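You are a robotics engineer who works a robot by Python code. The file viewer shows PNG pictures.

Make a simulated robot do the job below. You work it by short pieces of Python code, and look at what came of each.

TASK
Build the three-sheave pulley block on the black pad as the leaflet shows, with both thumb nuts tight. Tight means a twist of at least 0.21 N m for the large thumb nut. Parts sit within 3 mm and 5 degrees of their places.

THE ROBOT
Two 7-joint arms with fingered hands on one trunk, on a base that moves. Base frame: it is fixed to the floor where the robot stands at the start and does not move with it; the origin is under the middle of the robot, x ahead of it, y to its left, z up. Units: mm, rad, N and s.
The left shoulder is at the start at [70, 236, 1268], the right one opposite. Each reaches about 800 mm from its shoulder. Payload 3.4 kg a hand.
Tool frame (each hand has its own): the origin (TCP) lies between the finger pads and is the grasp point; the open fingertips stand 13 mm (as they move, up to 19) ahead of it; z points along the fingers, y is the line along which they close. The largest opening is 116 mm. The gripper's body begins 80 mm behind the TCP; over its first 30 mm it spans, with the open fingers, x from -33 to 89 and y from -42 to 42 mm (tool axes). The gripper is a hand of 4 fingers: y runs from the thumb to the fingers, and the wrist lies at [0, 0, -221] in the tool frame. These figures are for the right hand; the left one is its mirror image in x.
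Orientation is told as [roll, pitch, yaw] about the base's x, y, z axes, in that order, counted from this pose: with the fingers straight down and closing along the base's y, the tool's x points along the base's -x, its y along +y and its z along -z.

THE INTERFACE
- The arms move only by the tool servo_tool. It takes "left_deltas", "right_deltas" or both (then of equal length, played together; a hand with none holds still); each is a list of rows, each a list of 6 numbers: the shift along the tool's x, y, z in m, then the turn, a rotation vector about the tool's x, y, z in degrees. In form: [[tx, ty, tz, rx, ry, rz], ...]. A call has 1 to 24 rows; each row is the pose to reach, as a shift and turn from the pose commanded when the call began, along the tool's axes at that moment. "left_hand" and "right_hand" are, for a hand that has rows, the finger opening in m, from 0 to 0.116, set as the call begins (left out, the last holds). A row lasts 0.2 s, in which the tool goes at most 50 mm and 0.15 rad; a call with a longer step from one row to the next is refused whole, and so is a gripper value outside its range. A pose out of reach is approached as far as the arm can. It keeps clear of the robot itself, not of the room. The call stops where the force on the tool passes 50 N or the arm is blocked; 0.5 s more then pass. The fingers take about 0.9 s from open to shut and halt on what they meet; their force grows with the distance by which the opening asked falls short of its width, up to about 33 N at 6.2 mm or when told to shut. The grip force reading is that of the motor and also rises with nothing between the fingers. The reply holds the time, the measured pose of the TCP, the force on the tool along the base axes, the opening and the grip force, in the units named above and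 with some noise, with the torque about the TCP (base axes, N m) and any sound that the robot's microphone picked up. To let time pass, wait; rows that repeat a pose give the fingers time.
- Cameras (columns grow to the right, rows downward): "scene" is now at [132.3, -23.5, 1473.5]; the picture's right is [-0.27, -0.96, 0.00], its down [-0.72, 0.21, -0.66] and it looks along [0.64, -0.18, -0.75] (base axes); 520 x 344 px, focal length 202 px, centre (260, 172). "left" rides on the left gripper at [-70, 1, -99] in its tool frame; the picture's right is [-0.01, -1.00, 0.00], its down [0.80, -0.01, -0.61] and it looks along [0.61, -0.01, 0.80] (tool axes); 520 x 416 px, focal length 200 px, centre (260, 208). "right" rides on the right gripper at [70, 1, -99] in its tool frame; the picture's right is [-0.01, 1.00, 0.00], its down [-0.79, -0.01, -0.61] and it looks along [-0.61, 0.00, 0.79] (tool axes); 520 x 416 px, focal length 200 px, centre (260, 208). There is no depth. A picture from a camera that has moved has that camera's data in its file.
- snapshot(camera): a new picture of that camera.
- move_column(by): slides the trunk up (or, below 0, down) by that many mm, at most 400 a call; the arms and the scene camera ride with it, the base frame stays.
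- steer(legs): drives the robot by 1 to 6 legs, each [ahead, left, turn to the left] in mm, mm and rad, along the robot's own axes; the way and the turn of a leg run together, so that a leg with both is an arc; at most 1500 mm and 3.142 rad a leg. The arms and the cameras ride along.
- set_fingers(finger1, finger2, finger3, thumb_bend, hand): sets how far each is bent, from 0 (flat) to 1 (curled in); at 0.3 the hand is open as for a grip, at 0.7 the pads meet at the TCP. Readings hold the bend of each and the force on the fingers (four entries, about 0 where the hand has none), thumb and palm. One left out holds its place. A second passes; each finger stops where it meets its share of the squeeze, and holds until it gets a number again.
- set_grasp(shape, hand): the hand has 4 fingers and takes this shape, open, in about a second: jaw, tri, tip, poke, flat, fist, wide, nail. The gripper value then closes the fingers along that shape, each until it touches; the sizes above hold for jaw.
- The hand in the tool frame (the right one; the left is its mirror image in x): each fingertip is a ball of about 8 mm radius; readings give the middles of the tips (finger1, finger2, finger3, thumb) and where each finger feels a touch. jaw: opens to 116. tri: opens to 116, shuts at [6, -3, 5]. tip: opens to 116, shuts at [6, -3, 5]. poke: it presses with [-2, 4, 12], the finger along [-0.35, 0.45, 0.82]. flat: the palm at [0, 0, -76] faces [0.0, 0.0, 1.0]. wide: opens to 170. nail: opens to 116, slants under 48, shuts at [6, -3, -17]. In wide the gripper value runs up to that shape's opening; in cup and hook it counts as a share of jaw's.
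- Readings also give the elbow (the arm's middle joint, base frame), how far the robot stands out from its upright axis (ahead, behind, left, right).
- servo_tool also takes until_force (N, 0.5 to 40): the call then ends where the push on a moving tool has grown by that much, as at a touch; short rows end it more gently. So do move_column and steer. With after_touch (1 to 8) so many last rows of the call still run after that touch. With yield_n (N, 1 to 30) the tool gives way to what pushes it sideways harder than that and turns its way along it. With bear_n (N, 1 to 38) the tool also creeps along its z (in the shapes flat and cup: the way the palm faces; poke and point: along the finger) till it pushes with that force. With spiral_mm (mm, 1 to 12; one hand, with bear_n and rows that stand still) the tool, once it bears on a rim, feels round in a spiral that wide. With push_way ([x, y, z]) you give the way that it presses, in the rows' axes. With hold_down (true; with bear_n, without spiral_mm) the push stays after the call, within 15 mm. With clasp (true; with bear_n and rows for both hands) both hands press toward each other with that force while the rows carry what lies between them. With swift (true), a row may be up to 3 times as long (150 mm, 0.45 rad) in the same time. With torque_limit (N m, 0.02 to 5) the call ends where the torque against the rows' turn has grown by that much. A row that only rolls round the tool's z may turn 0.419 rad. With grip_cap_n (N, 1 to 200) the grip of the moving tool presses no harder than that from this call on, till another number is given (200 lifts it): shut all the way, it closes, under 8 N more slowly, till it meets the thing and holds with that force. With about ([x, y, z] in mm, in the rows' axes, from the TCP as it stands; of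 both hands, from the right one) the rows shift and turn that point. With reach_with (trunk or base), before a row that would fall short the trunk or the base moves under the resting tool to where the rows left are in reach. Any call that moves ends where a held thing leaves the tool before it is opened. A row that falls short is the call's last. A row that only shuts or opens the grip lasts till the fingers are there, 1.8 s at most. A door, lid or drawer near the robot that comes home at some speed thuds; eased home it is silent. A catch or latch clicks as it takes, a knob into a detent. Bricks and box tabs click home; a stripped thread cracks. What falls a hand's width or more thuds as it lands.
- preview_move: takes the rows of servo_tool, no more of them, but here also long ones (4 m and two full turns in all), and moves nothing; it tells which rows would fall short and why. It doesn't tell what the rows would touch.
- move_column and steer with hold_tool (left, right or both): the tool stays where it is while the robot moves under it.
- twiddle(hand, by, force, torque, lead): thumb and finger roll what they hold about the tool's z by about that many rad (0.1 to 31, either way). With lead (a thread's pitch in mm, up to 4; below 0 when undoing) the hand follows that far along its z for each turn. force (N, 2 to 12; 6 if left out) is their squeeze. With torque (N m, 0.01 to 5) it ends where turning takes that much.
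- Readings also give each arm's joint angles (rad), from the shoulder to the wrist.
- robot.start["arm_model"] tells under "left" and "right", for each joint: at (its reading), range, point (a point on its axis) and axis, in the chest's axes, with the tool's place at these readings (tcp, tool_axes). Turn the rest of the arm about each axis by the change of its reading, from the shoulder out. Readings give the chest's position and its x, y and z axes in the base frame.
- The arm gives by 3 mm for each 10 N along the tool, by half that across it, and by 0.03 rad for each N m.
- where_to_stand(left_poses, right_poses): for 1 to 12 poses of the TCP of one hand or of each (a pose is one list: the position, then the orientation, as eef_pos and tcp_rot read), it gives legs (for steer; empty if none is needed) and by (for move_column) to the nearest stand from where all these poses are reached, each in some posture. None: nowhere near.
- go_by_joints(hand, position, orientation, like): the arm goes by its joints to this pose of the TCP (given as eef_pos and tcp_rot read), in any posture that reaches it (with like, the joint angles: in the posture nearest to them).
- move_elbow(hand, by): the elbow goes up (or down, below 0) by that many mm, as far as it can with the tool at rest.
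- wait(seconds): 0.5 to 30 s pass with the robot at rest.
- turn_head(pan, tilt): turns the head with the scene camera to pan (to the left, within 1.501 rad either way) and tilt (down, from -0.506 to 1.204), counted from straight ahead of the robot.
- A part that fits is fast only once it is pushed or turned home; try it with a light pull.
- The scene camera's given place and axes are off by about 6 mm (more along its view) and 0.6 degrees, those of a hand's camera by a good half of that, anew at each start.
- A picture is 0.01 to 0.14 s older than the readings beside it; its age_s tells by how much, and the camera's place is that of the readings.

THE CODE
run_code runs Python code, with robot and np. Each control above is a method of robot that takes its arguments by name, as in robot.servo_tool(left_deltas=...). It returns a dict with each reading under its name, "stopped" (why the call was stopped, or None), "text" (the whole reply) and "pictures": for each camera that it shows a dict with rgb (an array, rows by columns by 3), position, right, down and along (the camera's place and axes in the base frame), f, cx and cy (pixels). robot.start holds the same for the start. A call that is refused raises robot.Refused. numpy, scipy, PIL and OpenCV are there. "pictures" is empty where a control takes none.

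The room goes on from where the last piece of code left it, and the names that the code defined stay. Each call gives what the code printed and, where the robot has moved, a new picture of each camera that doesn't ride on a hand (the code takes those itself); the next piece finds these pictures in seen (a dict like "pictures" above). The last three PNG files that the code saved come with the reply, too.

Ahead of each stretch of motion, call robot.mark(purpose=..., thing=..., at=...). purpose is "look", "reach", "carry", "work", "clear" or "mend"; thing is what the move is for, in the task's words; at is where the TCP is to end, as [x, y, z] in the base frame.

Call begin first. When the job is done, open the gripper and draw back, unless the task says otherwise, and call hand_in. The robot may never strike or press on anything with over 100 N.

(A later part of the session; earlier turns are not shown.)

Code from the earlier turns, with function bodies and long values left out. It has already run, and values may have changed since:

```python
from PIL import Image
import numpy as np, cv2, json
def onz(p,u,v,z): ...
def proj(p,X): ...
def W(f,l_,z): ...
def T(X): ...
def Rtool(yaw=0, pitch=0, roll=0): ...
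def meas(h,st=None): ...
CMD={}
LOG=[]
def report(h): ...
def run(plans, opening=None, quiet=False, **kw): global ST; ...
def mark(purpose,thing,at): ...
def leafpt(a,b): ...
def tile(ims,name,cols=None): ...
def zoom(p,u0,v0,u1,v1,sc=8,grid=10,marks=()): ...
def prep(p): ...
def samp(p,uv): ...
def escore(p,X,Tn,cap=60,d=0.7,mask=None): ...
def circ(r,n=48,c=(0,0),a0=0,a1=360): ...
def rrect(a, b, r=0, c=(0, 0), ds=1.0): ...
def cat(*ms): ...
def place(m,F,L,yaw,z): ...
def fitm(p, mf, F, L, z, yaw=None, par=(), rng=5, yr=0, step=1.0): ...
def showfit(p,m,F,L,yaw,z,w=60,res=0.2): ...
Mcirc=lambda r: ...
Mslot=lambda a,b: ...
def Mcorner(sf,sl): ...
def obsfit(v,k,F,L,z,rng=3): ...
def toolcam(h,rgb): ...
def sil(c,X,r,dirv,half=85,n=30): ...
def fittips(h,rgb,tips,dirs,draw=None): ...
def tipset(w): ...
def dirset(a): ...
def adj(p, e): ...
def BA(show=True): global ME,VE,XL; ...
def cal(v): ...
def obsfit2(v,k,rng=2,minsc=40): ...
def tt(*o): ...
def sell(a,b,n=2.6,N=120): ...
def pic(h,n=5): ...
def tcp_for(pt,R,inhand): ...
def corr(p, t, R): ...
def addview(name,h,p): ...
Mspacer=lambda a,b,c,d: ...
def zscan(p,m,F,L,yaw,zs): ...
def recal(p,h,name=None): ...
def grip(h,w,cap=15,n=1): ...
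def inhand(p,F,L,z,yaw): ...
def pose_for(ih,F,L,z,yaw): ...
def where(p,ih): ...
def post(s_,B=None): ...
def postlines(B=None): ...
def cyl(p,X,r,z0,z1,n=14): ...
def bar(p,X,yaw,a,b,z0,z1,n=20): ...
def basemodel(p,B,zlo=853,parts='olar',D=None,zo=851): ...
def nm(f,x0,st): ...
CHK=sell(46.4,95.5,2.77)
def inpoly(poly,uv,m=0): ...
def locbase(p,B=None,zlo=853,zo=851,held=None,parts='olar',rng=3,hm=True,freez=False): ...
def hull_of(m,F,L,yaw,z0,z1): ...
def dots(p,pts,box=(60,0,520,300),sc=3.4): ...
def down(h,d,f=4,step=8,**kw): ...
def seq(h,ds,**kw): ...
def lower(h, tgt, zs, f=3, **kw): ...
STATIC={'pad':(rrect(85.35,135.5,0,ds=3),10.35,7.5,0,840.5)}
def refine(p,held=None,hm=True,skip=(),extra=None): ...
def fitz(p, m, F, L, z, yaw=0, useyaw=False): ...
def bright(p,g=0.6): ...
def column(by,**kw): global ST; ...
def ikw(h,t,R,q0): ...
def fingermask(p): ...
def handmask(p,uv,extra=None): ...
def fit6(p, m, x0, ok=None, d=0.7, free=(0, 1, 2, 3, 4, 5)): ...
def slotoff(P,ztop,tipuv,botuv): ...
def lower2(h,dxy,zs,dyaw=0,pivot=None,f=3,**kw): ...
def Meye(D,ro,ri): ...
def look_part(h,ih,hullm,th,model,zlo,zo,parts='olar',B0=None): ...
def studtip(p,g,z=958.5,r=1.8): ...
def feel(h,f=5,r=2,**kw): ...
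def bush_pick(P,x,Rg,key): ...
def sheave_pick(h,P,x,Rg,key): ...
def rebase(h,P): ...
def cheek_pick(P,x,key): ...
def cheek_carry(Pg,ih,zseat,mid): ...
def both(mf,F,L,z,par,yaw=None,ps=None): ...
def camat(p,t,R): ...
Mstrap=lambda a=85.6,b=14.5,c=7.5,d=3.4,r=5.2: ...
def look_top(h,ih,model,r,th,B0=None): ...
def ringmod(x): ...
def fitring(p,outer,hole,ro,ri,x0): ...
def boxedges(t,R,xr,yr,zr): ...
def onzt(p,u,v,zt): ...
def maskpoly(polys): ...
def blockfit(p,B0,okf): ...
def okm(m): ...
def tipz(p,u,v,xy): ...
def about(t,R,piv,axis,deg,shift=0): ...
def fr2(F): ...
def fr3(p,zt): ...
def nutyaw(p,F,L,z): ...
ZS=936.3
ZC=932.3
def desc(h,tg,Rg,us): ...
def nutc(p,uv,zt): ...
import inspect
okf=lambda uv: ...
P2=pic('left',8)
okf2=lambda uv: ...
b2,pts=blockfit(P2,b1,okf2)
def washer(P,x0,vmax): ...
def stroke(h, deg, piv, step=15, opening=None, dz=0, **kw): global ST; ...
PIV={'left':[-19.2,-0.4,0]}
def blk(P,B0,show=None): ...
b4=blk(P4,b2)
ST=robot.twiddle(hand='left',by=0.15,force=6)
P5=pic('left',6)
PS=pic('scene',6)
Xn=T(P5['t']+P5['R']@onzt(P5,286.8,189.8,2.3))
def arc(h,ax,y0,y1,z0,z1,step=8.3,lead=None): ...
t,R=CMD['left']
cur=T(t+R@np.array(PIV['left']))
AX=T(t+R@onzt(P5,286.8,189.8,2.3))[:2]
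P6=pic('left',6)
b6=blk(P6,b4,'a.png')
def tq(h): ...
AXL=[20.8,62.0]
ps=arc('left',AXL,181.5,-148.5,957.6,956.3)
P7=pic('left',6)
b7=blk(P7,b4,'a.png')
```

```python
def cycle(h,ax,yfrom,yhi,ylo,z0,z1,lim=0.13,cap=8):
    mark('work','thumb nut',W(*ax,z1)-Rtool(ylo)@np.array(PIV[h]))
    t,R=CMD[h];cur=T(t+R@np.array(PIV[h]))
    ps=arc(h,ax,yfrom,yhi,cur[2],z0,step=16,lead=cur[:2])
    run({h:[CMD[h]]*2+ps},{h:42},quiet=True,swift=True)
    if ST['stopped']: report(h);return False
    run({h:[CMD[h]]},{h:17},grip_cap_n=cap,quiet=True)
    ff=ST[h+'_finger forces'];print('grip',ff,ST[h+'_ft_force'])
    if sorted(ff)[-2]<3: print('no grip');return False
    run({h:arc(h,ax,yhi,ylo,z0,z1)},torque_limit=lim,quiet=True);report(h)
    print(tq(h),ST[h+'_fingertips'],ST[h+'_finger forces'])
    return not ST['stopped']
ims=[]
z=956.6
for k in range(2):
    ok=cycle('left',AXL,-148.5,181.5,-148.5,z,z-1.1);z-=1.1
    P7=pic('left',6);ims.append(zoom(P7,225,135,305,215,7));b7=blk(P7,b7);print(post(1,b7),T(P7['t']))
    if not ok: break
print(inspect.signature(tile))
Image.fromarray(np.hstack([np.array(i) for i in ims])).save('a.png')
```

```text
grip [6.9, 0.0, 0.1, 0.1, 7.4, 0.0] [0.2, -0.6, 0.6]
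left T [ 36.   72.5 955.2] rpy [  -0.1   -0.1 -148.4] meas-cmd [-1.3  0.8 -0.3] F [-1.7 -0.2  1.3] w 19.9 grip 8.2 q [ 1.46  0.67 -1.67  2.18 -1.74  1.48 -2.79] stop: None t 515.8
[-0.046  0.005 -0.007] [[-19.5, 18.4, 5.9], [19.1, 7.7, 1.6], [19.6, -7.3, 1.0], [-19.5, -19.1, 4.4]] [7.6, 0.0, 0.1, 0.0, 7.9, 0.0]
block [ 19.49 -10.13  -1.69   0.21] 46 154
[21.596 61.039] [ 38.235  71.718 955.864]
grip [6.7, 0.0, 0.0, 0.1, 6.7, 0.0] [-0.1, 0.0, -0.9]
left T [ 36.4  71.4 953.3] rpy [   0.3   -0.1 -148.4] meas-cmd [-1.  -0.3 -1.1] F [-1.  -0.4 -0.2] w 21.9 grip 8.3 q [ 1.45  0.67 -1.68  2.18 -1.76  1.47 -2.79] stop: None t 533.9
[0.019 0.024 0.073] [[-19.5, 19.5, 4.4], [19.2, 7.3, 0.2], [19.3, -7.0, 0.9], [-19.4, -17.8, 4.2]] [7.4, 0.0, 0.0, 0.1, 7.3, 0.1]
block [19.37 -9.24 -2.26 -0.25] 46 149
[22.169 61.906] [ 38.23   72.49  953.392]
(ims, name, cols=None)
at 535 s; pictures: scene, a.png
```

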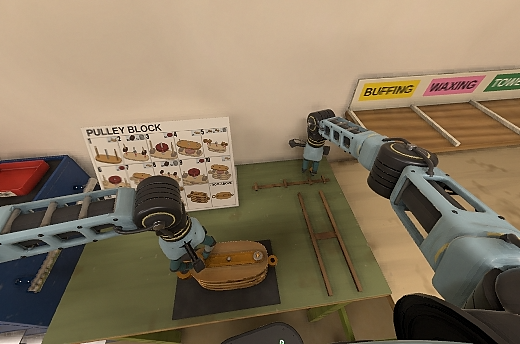

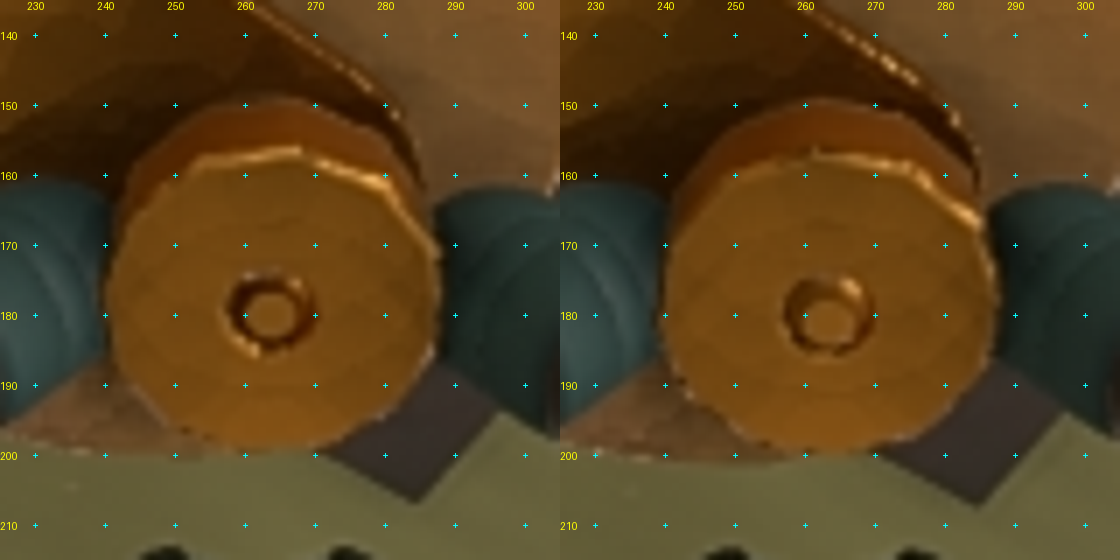

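```python
Xn=T(P7['t']+P7['R']@onzt(P7,263.3,179.6,-1));print(Xn,nutyaw(P7,*Xn))
ph=nutyaw(P7,*Xn)[0][3];yhi=ph%30+150
if yhi<158: yhi+=30
print(yhi)
ok=cycle('left',AXL,-148.5,yhi,-150,954.6,953.6)
P7=pic('left',6);zoom(P7,215,125,315,225,9).save('a.png');b7=blk(P7,b7);print(post(1,b7),T(P7['t']))
```

```text
[ 22.349  62.467 954.448] (array([22.23, 62.73, 13.46, 23.77]), np.float64(47.69681930541992))
173.77
grip [6.7, 0.0, 0.1, 0.0, 6.6, 0.0] [0.5, -0.3, -0.3]
left T [ 36.5  70.7 953.4] rpy [  -0.2   -0.1 -150.1] meas-cmd [-1.1 -0.6 -0.2] F [-0.3  0.6  0.1] w 21.1 grip 7.9 q [ 1.45  0.66 -1.68  2.17 -1.76  1.47 -2.81] stop: None t 552.8
[ 0.01  -0.052  0.034] [[-18.1, 18.3, 4.6], [18.7, 7.9, 0.0], [18.9, -7.3, 1.1], [-19.1, -18.9, 4.1]] [6.5, 0.1, 0.0, 0.0, 6.6, 0.0]
block [19.7  -8.53 -2.3  -0.7 ] 50 151
[22.564 62.617] [ 38.944  71.371 953.853]
at 554 s; pictures: scene, a.png
```

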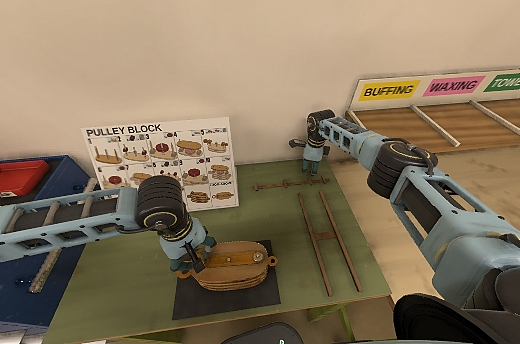

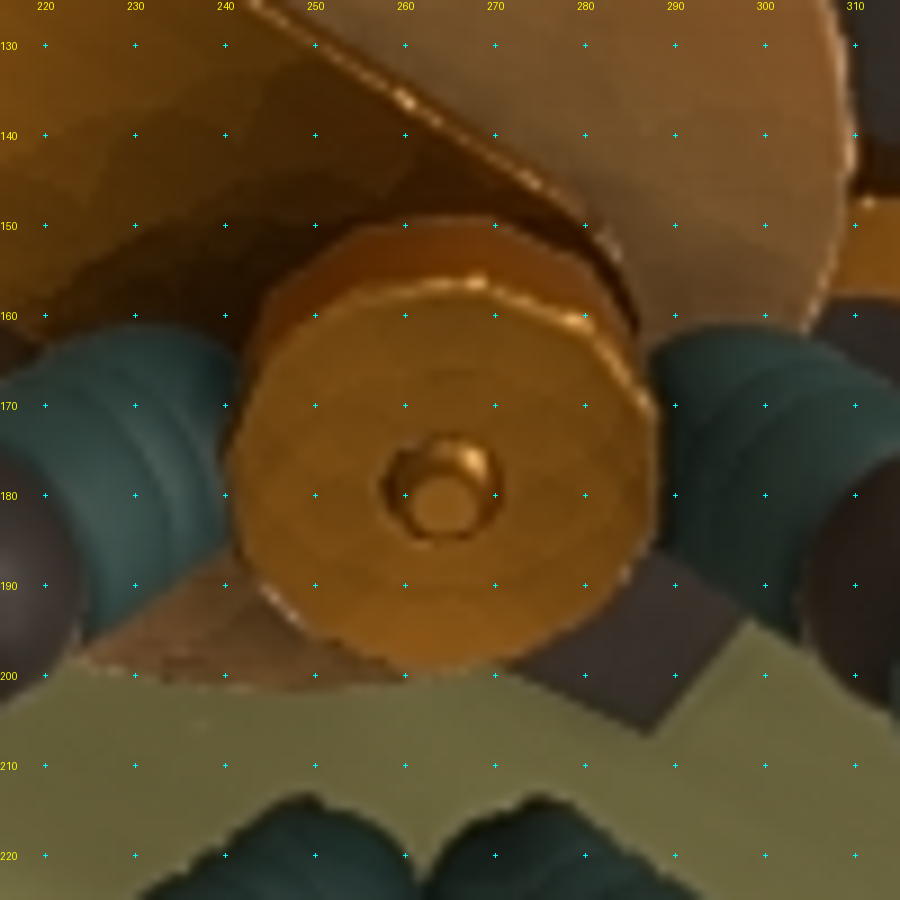

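```python
def phase(P,uv,zt=-1,lo=158):
    Xn=T(P['t']+P['R']@onzt(P,*uv,zt));r=nutyaw(P,*Xn);print(Xn.round(1),r)
    return lo+(r[0][3]-lo)%30
yhi=phase(P7,(264.3,179),lo=155);print(yhi)
ok=cycle('left',AXL,-150,yhi,-150,953.8,952.9,cap=12)
P7=pic('left',6);zoom(P7,215,125,315,225,9).save('a.png');b7=blk(P7,b7);print(post(1,b7),T(P7['t']))
```

```text
[ 22.2  62.1 954.9] (array([22.08, 62.25, 13.36,  8.89]), np.float64(48.96095275878906))
158.89
grip [9.8, 0.1, 0.0, 0.0, 10.5, 0.0] [0.6, 1.3, -0.3]
left T [  8.9  44.9 952.6] rpy [ 0.3  0.1 58.5] meas-cmd [0. 0. 0.] F [ 2.1 -0.4  0.6] w 21.4 grip 12.2 q [ 1.23  0.59 -1.49  2.23 -1.87  1.66  0.92] stop: stopped in row 14 (left hand): the torque grew by the amount asked; the commanded pose is now the measured one t 564.7
[-0.017 -0.041  0.157] [[-19.4, 18.0, 4.7], [19.6, 6.1, 0.1], [19.7, -6.0, -0.3], [-20.1, -19.4, 4.5]] [11.2, 0.1, 0.0, 0.0, 12.9, 0.0]
block [ 17.54 -10.83  -2.1   -5.04] 54 38
[20.143 60.326] [ 10.825  45.407 952.983]
at 566 s; pictures: scene, a.png
```

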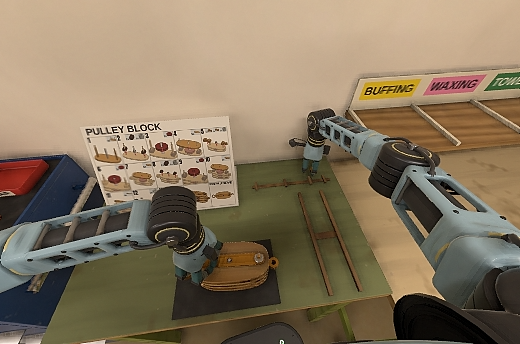

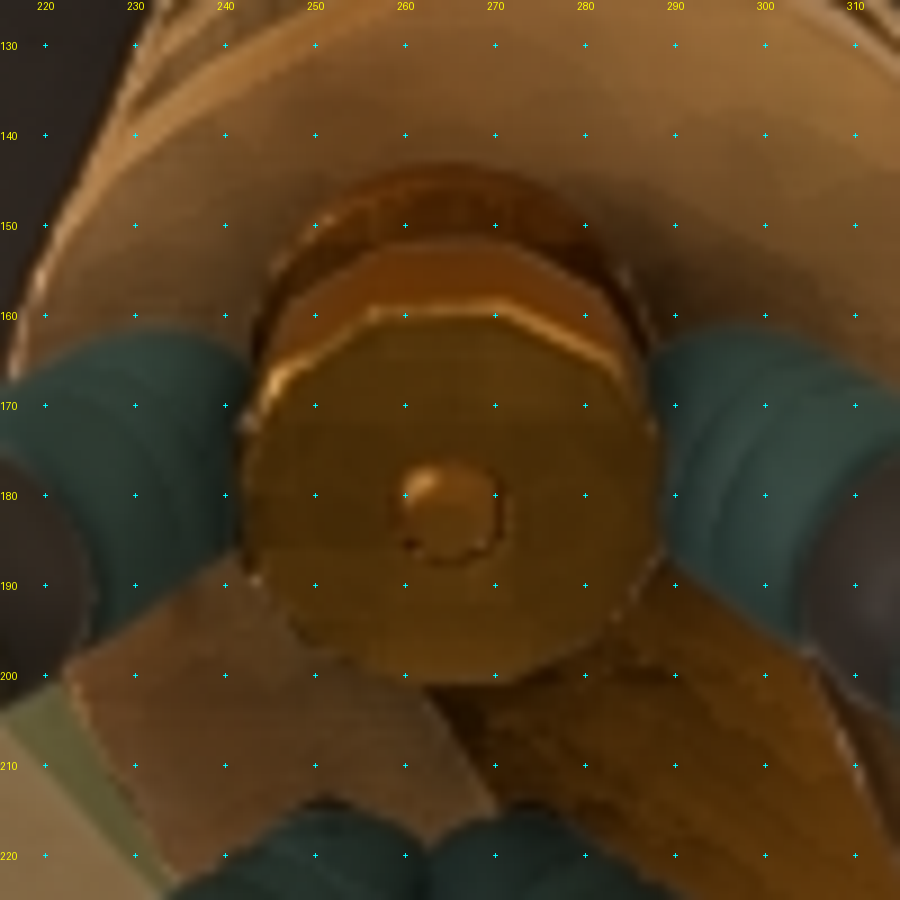

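```python
PS2=pic('scene',6)
Image.fromarray(np.vstack([np.array(zoom(PS,160,225,300,325,6,0)),np.array(zoom(PS2,160,225,300,325,6,0))])).save('c.png')
zoom(P7,0,0,520,330,2.4,20).save('a.png')
print(ST['left_ft_torque'],ST['left_ft_force'])
```

```text
[-0.01, -0.05, 0.12] [1.8, -1.1, 0.6]
at 568 s; pictures: c.png, a.png
```

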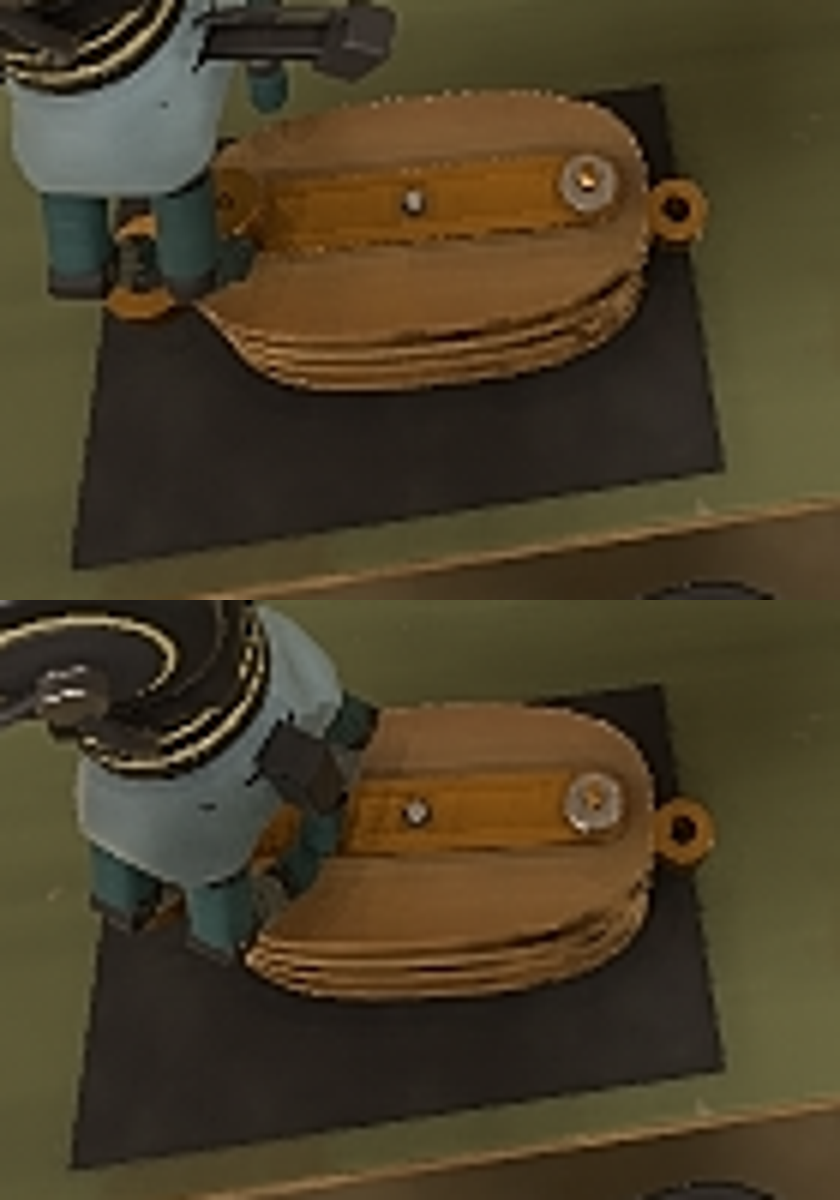

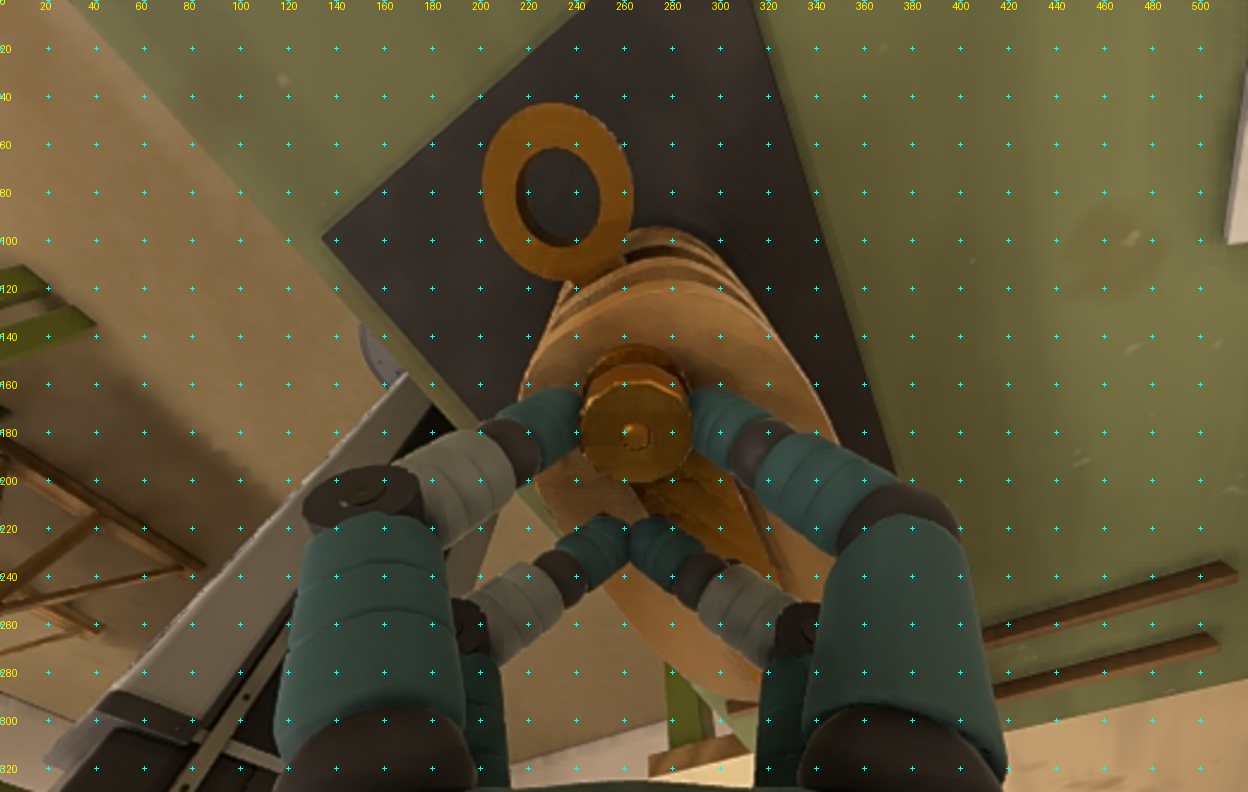

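```python
print(STATIC['pad'][1:], np.array(STATIC['pad'][0][0]).min(0),np.array(STATIC['pad'][0][0]).max(0))
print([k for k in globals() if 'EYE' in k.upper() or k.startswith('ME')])
def ringfit(P,uv,z,r0,r1,okf=None):
    c=T(onz(P,*uv,z))[:2]
    def mod(x): return cat(place(circ(x[2]),x[0],x[1],0,z),place(circ(x[3]),x[0],x[1],0,z))
    def m2(x):
        a=np.linspace(0,2*np.pi,48,endpoint=False);n=np.c_[np.cos(a),np.sin(a)];d=np.c_[-n[:,1],n[:,0]]
        return cat(place((n*x[2],d),x[0],x[1],0,z),place((n*x[3],d),x[0],x[1],0,z))
    x0=[*c,r0,r1];ok=okf(proj(P,m2(x0)[0])) if okf else np.ones(96,bool)
    x,sc=nm(lambda x:-escore(P,m2(x)[0][ok],m2(x)[1][ok],d=1.),x0,[.7,.7,.5,.5])
    x,sc=nm(lambda x:-escore(P,m2(x)[0][ok],m2(x)[1][ok]),x,[.3,.3,.3,.3])
    return x,m2(x)[0][ok]
for z in(890,893,896):
    xa,pa=ringfit(P2,(208.5,130.5),z,24,14,lambda uv:uv[:,0]<228)
    xb,pb=ringfit(P6,(320,143.5),z,24,14,lambda uv:(uv[:,0]>302)&(uv[:,1]<160))
    out=[]
    for x,b in((xa,b2),(xb,b6)):
        d=x[:2]-post(1,b);out.append((x.round(1),np.linalg.norm(d).round(1),(np.degrees(np.arctan2(-d[0],d[1]))-b[2]).round(1)))
    print(z,out)
xa,pa=ringfit(P2,(208.5,130.5),893,24,14,lambda uv:uv[:,0]<228);dots(P2,pa,box=(160,80,280,180),sc=8).save('a.png')
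```

```text
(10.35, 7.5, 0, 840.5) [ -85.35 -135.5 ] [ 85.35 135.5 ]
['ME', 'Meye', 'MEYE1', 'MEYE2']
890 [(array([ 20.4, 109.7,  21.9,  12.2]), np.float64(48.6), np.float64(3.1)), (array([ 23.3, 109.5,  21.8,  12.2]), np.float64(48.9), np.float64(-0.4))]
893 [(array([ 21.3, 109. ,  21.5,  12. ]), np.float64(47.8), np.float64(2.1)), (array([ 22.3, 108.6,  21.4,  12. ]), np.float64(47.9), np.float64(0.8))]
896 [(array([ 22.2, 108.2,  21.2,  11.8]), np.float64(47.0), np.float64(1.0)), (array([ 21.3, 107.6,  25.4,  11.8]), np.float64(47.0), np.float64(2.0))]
at 568 s; pictures: a.png
```

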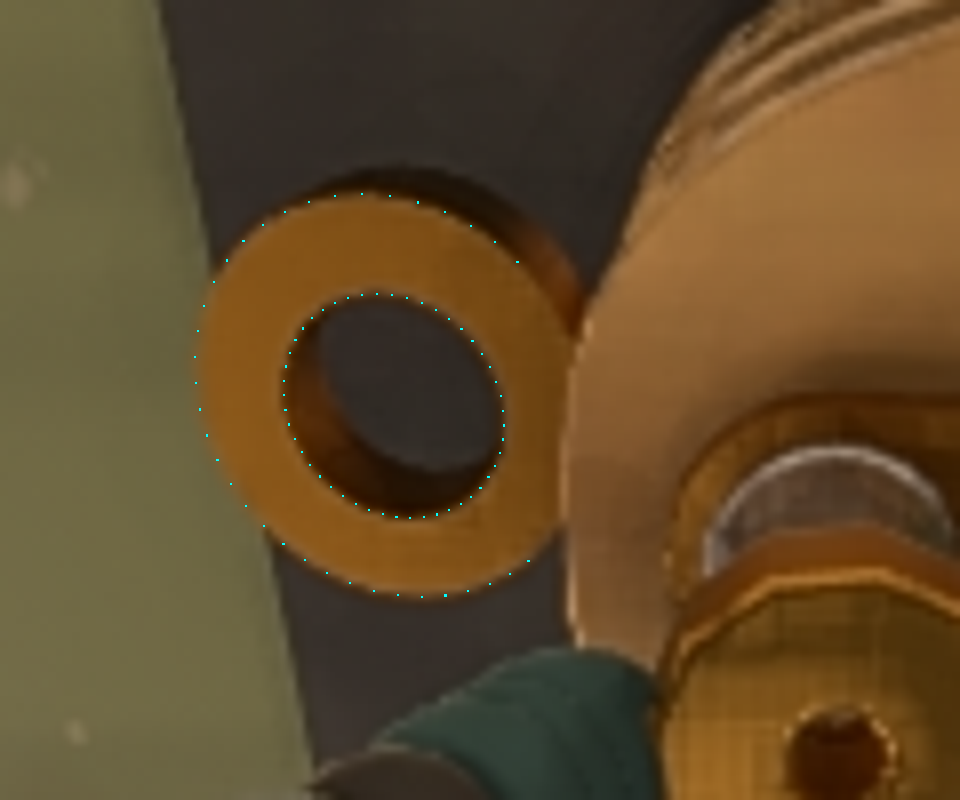

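```python
mark('work','thumb nut',CMD['left'][0])
run({'left':[CMD['left']]},{'left':13},grip_cap_n=24,quiet=True);report('left')
print(tq('left'),ST['left_fingertips'],ST['left_finger forces'],ST['left_touch'])
P8=pic('left',4);zoom(P8,215,125,315,225,9).save('a.png')
```

```text
left T [  8.7  44.7 952.5] rpy [ 0.2  0.1 58.9] meas-cmd [-0.1 -0.2 -0.1] F [ 0.7 -1.3 -0.4] w 20.3 grip 23.6 q [ 1.23  0.59 -1.49  2.23 -1.87  1.66  0.93] stop: None t 569.0
[ 0.035 -0.036  0.135] [[-18.3, 16.7, 3.3], [19.5, 4.7, -0.1], [19.4, -5.0, 0.9], [-18.8, -18.1, 3.8]] [22.3, 0.0, 0.0, 0.1, 23.4, 0.0] [[-19.3, 13.0, 4.3], None, None, [-17.9, -13.9, 4.3]]
at 570 s; pictures: scene, a.png
```

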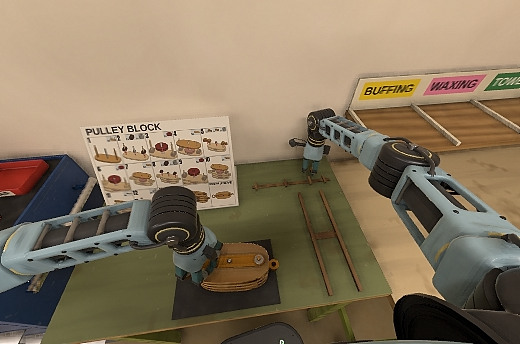

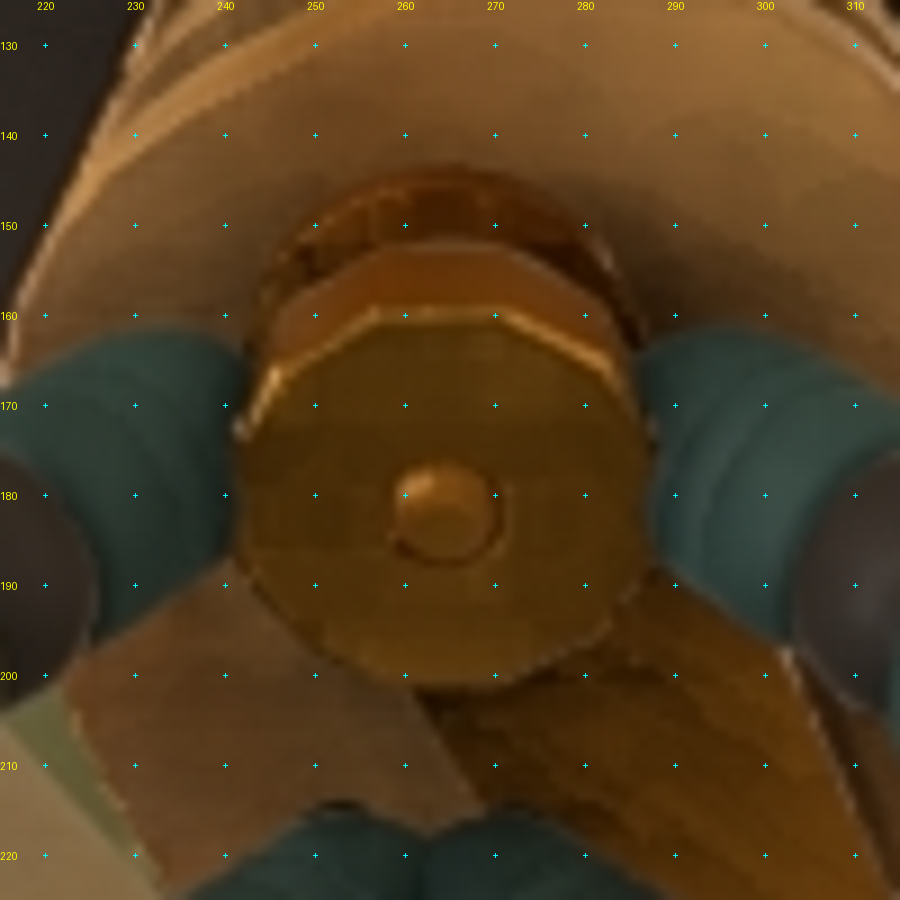

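```python
def tighten(h,deg,step,lim,bear=10,still=4):
    global ST
    n=int(round(deg/step))
    rows=[[0,0,0,0,0,0]]*still+[[0,0,0,0,0,float(step*(i+1))] for i in range(n)]
    kw={'bear_n':bear} if bear else {}
    ST=robot.servo_tool(**{h+'_deltas':rows},about=[float(v) for v in PIV[h]],torque_limit=lim,**kw)
    CMD[h]=meas(h);report(h);print('tq',tq(h),ST[h+'_ft_torque'],ST[h+'_fingertips'],ST[h+'_finger forces'],ST[h+'_touch'])
    print([x for x in ST['text'].split('\n') if not any(x.startswith(y) for y in('left_','right_','clock','trunk','robot x','stands','chest','head'))])
tighten('left',12,1,0.15)
P9=pic('left',4);PS3=pic('scene',4)
Image.fromarray(np.hstack([np.array(zoom(P,170,30,370,250,4,20)) for P in(P8,P9)])).save('a.png')
Image.fromarray(np.vstack([np.array(zoom(P,160,225,300,325,6,0)) for P in(PS2,PS3)])).save('c.png')
```

```text
left T [  7.   46.1 950.2] rpy [-0.3 -0.4 47.4] meas-cmd [0. 0. 0.] F [ 1.  -0.7  8.8] w 20.1 grip 23.9 q [ 1.24  0.61 -1.52  2.25 -1.88  1.64  0.74] stop: None t 577.0
tq [-0.021 -0.027  0.243] [0.05, -0.18, 0.22] [[-18.3, 16.7, 3.3], [19.5, 4.7, -0.1], [19.4, -5.0, 0.9], [-18.7, -19.0, 4.1]] [25.5, 0.0, 0.1, 0.0, 27.3, 0.0] [[-19.7, 13.2, 3.7], None, None, [-18.6, -13.6, 5.4]]
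["left joints allow a turn about the tool's z of: [3.665, -2.443]"]
at 578 s; pictures: scene, a.png, c.png
```

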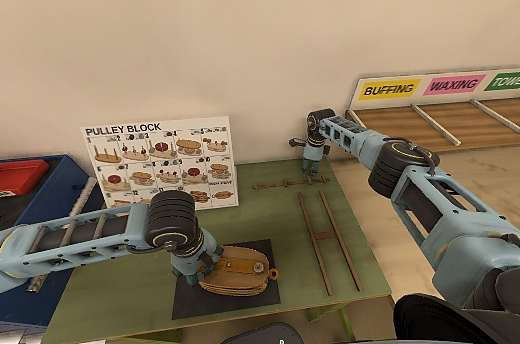

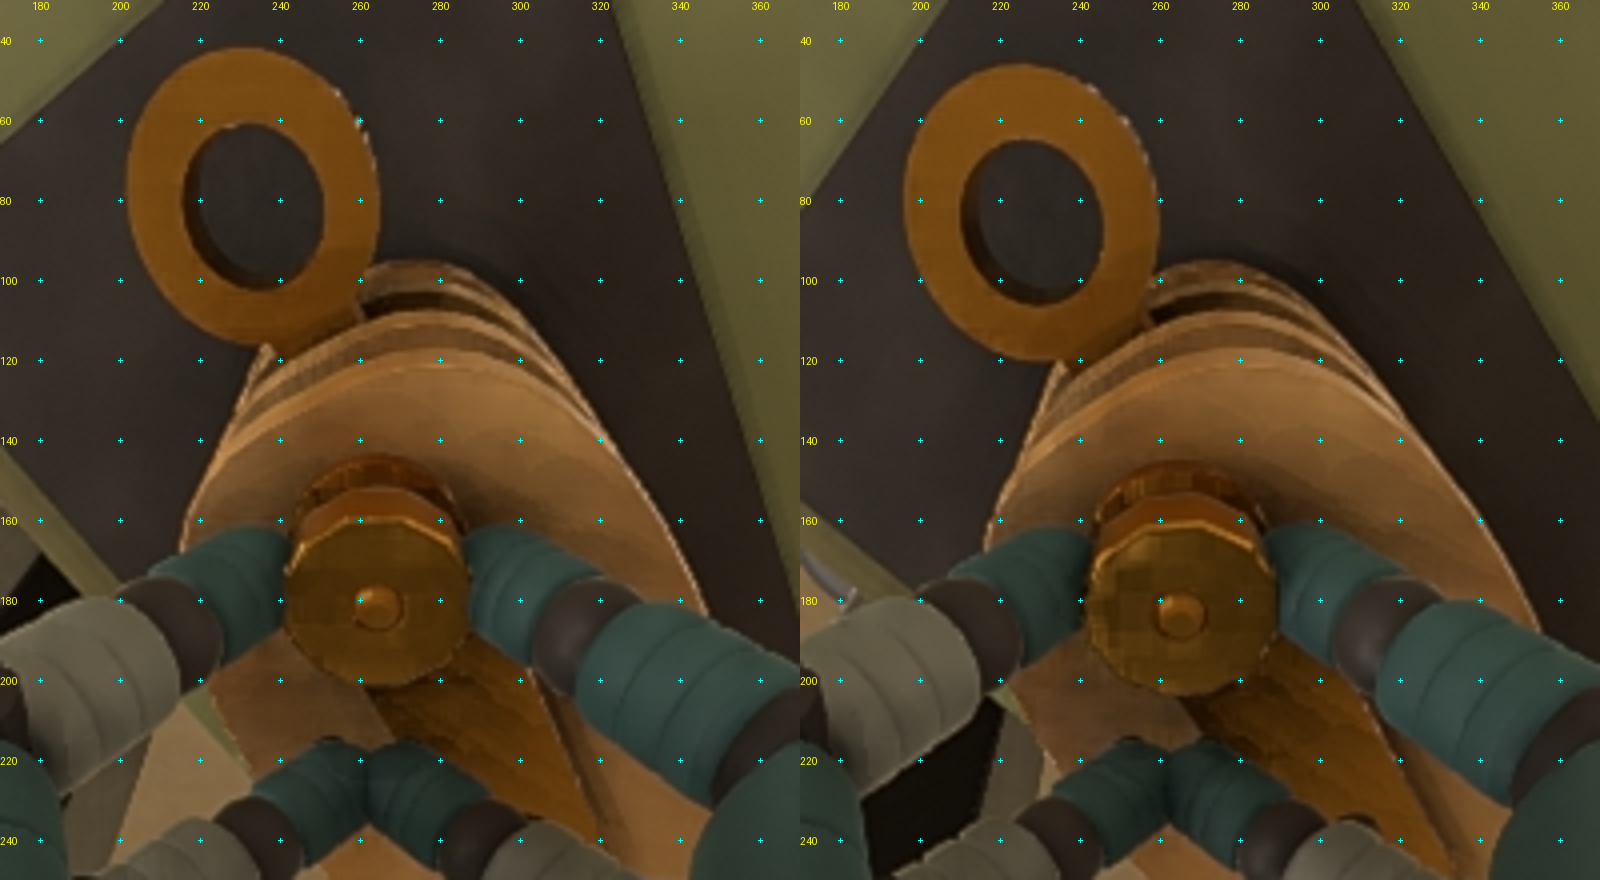

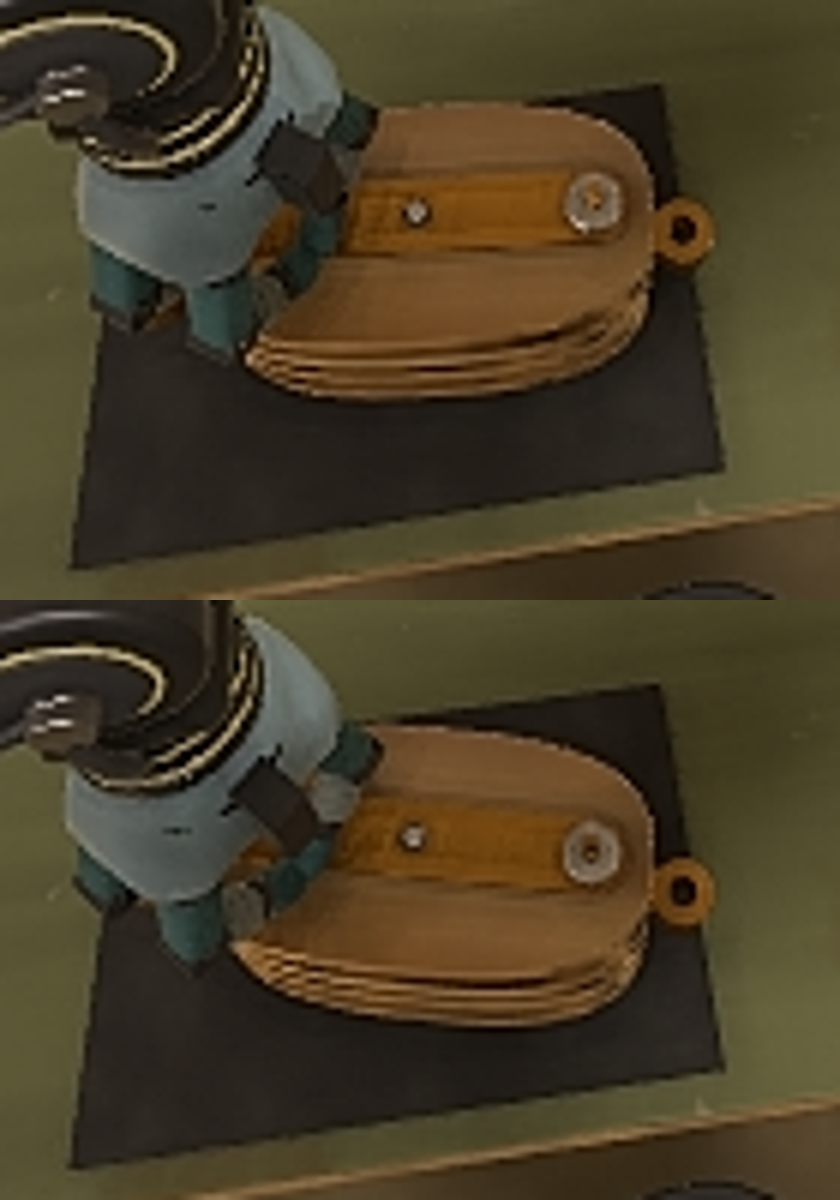

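```python
PS3=pic('scene',10)
zoom(PS3,195,235,295,305,11,10).save('c.png')
m=maskpoly([[(238,140),(292,140),(292,155),(330,160),(400,190),(440,300),(440,416),(80,416),(100,300),(120,190),(195,160),(238,155)]])
def bfit(P,B0,m,show=None,dz=0):
    def mod(b): return cat(place(CHK,*b[:3],ZC+dz),place(rrect(14.4,85.4,14.2,ds=2),*b[:3],ZS+dz))
    ok=okm(m)(proj(P,mod(B0)[0]))
    def f(b,d=.7): X_,Tn=mod(b);return -escore(P,X_[ok],Tn[ok],d=d)
    b0=min(([B0[0]+a,B0[1]+c,B0[2]+e] for a in(-3,-1.5,0,1.5,3) for c in(-3,-1.5,0,1.5,3) for e in(-2,-1,0,1,2)),key=lambda b:f(b,1.))
    b,sc=nm(f,b0,[.5,.5,.4]);b,sc=nm(f,b,[.3,.3,.2]);print('block',b.round(2),round(sc),ok.sum(),post(1,b).round(1),post(-1,b).round(1))
    return b,mod(b)[0][ok]
ms=maskpoly([[(0,0),(218,0),(226,250),(212,285),(212,344),(0,344)]])
bs,pts=bfit(PS3,[3,-8,-15],ms)
xs,ps_=ringfit(PS3,(274,273.5),894,15,6.5,lambda uv:uv[:,0]>269.5)
d=xs[:2]-post(-1,bs);print(xs,np.linalg.norm(d),np.degrees(np.arctan2(d[0],-d[1]))-bs[2])
dots(PS3,np.r_[pts,ps_],box=(195,235,295,305),sc=11).save('b.png')
for P,uv in((P8,(233.5,81.5)),(P9,(228,85.5))):
    x,_=ringfit(P,uv,894.5,21.4,12,lambda uv:uv[:,1]<108);Xn=T(onz(P,*((264.3,181) if P is P8 else (265.5,182.5)),953))
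    d=x[:2]-Xn[:2];print(x,Xn,np.linalg.norm(d),np.degrees(np.arctan2(-d[0],d[1])))
```

```text
block [  1.9   -9.75 -14.74] 41 179 [20.  59.1] [-16.2 -78.6]
[ -19.421 -114.455    9.177    9.231] 35.991128672925534 9.617641537161624
[ 23.344 106.571  21.279  11.881] [ 20.015  59.932 953.   ] 46.757485490679656 -4.0827351496821205
[ 31.087 104.8    21.275  11.945] [ 22.16   59.032 953.   ] 46.63081315251208 -11.037137167088822
at 581 s; pictures: c.png, b.png
```

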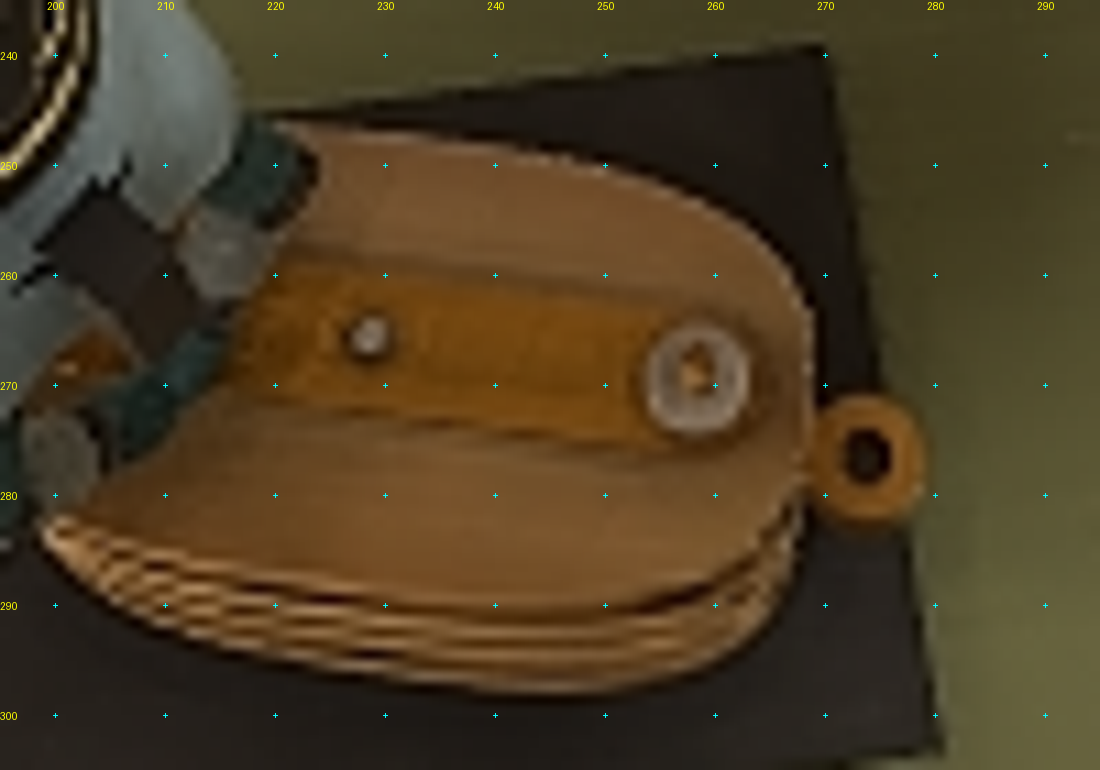

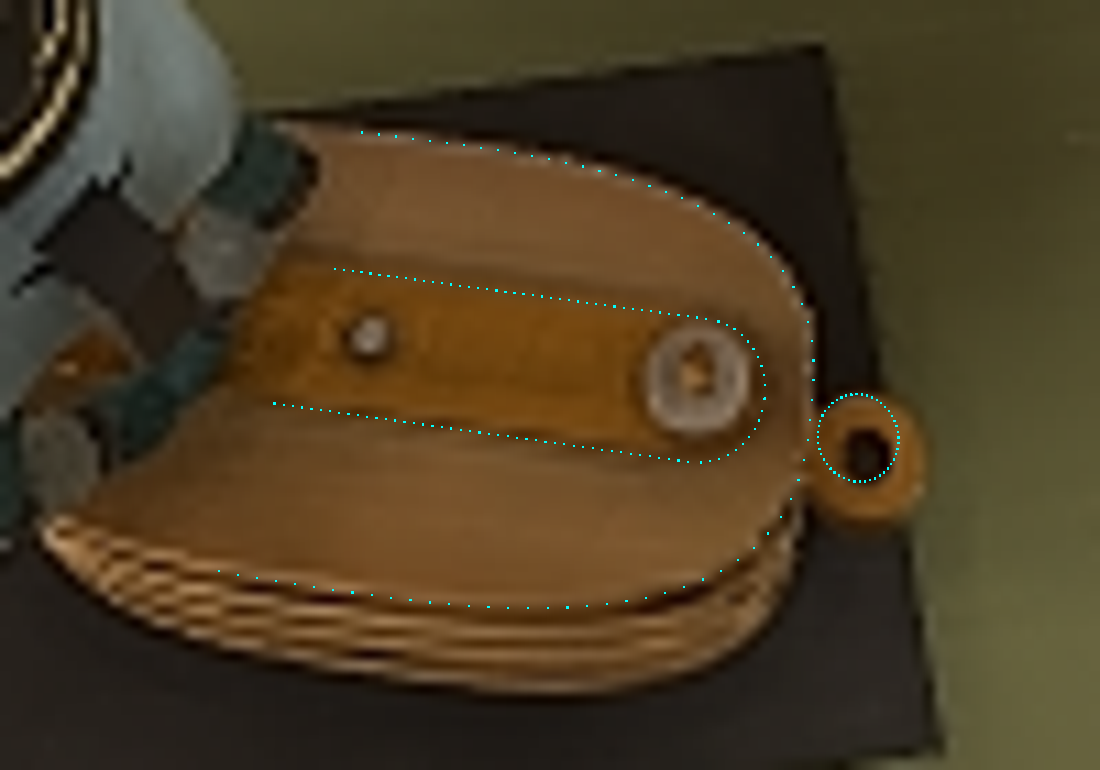

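```python
for P,uv,B0 in((PS3,(273.8,276.3),bs),(PS2,(273.8,263.3),[15,-9,-5.5]),(PS,(272.7,259.8),[19,-10,-2])):
    b,_=bfit(P,B0,ms)
    xs,ps_=ringfit(P,uv,894,13,6,lambda uv:uv[:,0]>269)
    d=xs[:2]-post(-1,b);print(xs.round(1),np.linalg.norm(d).round(1),np.degrees(np.arctan2(d[0],-d[1]))-b[2])
PRn=pic('right',4);zoom(PRn,200,170,330,270,7).save('b.png');report('right');print(ST['right_finger forces'])
```

```text
block [  1.76  -9.75 -14.49] 41 184 [19.6 59.2] [-16.1 -78.7]
[ -23.6 -115.9   13.2    5.8] 38.0 2.994684795122108
block [ 13.56 -11.34  -4.06] 41 177 [18.6 59.7] [  8.5 -82.4]
[   7.6 -121.2   13.     5.7] 38.8 2.6664810599600735
block [ 17.93 -10.66  -2.07] 42 176 [20.5 60.5] [ 15.4 -81.8]
[  16.6 -119.9   13.1    5.7] 38.1 3.9103469154453268
right T [ 354.  -322.8  854.1] rpy [   0.1    0.2 -112.2] meas-cmd [-2.5  2.4 -1.1] F [ 0.1  0.7 -0.7] w 20.4 grip 6.0 q [ 1.22  0.53 -1.4   0.62 -1.74  1.32 -2.52] stop: None t 577.0
[0.0, 5.3, 5.4, 0.1, 0.1, 0.0]
at 585 s; pictures: b.png
```

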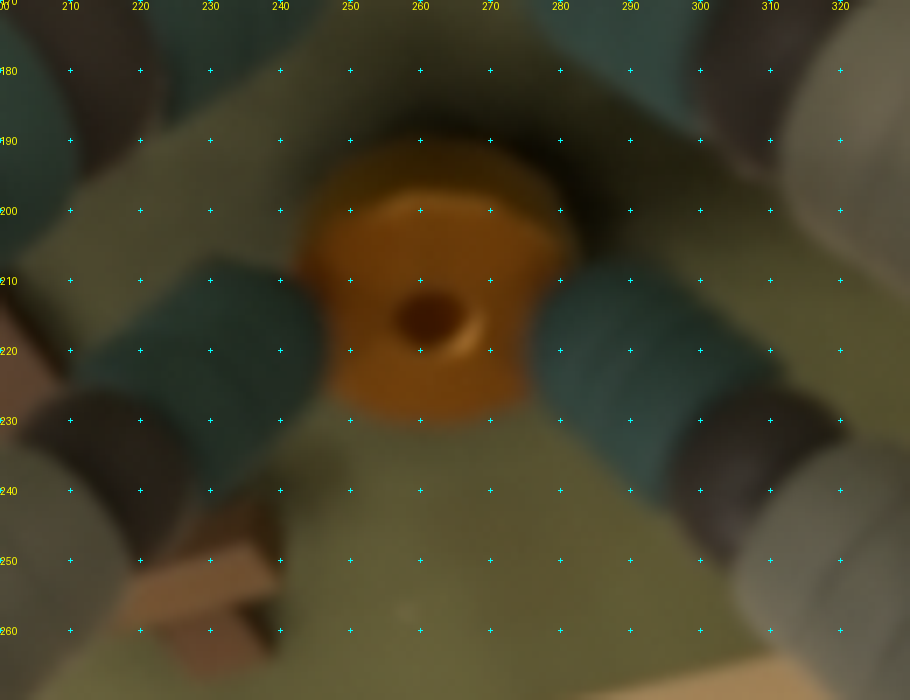

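```python
ST=robot.wait(seconds=0.5);print(ST['text']);report('right');report('left');print(tq('left'))
PRn=pic('right',6);zoom(PRn,190,140,340,270,6).save('b.png');print(T(PRn['t']))
```

```text
clock: 587.7
left_eef_pos: [606.5, -41.1, 951.8]
left_tcp_rot: [-0.008, -0.004, 0.438]
left_ft_force: [-0.9, -6.2, 11.6]
left_mean force: [-1.43, -4.26, 10.59]
left_ft_torque: [-0.15, -0.27, -0.18]
left_width: 14.0
left_grip_force: 0.1
left_shape: tip
left_bend: [0.66, 0.66, 0.66, 0.64]
left_finger forces: [0.1, 0.0, 0.0, 0.0, 13.8, 0.1]
left_fingertips: [[-18.7, 13.8, 4.2], [19.0, 13.7, 5.3], [18.9, -14.7, 3.7], [-19.3, -16.6, 4.7]]
left_touch: [-, -, -, [-19.0, -18.6, 12.2]]
left_joint angles: [1.236, 0.602, -1.515, 2.25, -1.88, 1.632, 0.724]
left_elbow: [663.1, 262.1, 1161.9]
right_eef_pos: [798.8, -511.0, 855.1]
right_tcp_rot: [0.001, 0.004, -2.33]
right_ft_force: [-0.1, 0.4, 1.1]
right_mean force: [-0.55, 0.63, 2.04]
right_ft_torque: [-0.03, 0.02, 0.01]
right_width: 13.9
right_grip_force: 0.0
right_shape: tip
right_bend: [0.65, 0.64, 0.64, 0.66]
right_finger forces: [0.0, 2.2, 2.9, 0.0, 0.0, 0.1]
right_fingertips: [[18.9, 15.6, 4.8], [-19.0, 15.3, 4.8], [-19.3, -17.1, 4.9], [18.2, -14.7, 5.4]]
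right_touch: [-, [-19.3, 11.8, 4.5], [-19.1, -13.5, 5.7], -]
right_joint angles: [1.222, 0.529, -1.401, 0.62, -1.737, 1.319, -2.525]
right_elbow: [507.4, -440.9, 1160.8]
trunk travel left (down, up): [-746.0, 194.0]
robot x, y, heading: [289.0, -28.1, -0.23]
stands out: [665.0, 263.0, 425.0, 422.0]
chest position: [290.9, -31.2, 1239.8]
chest axes: [[0.9742, -0.2257, -0.002], [0.2257, 0.9742, 0.0017], [0.0016, -0.0021, 1.0]]
head pan, tilt: [-0.278, 0.845]
right T [ 354.9 -324.2  855.1] rpy [   0.1    0.2 -112.2] meas-cmd [-1.6  1.1 -0.1] F [-0.2  0.3  1.1] w 13.9 grip 0.0 q [ 1.22  0.53 -1.4   0.62 -1.74  1.32 -2.52] stop: None t 587.7
left T [  5.   43.7 951.8] rpy [-0.5 -0.2 46.4] meas-cmd [-2.1 -2.4  1.6] F [ 1.4 -6.1 11.6] w 14.0 grip 0.1 q [ 1.24  0.6  -1.52  2.25 -1.88  1.63  0.72] stop: None t 587.7
[-0.241 -0.066 -0.078]
[ 352.857 -324.318  856.325]
at 588 s; pictures: scene, b.png
```

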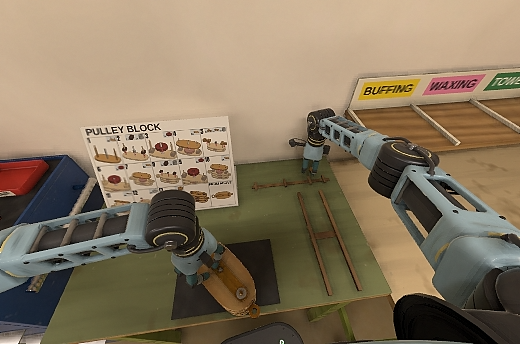

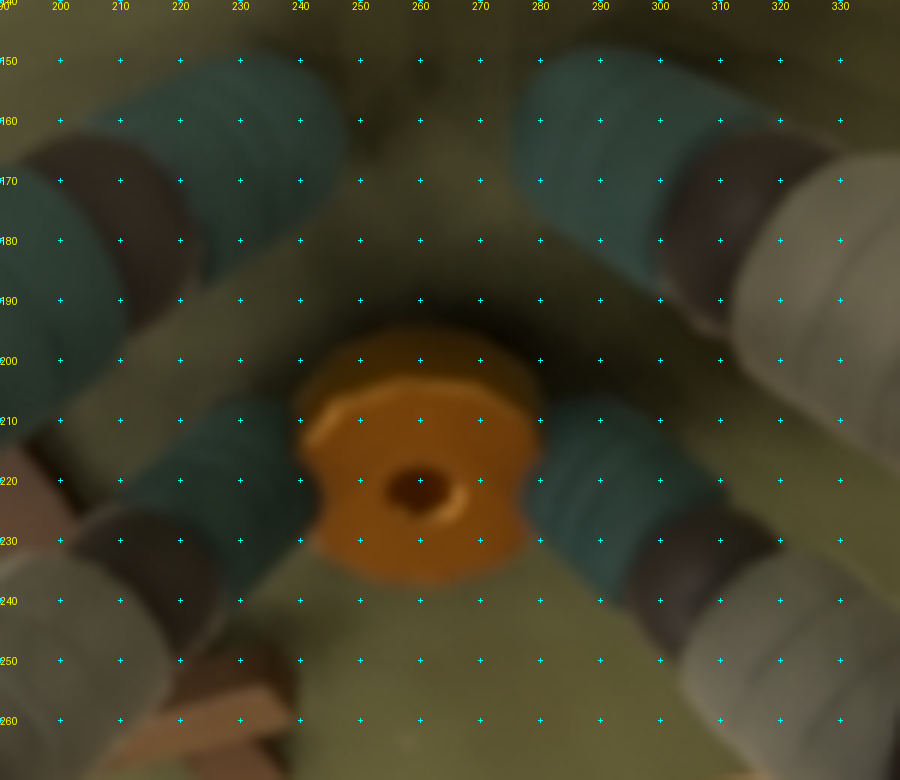

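```python
PS4=pic('scene',4);P10=pic('left',4)
zoom(PS4,150,210,310,340,7,10).save('c.png');zoom(P10,0,0,520,416,2.2,20).save('a.png')
print(T(P10['t']))
```

```text
[  7.972  44.968 951.861]
at 588 s; pictures: c.png, a.png
```

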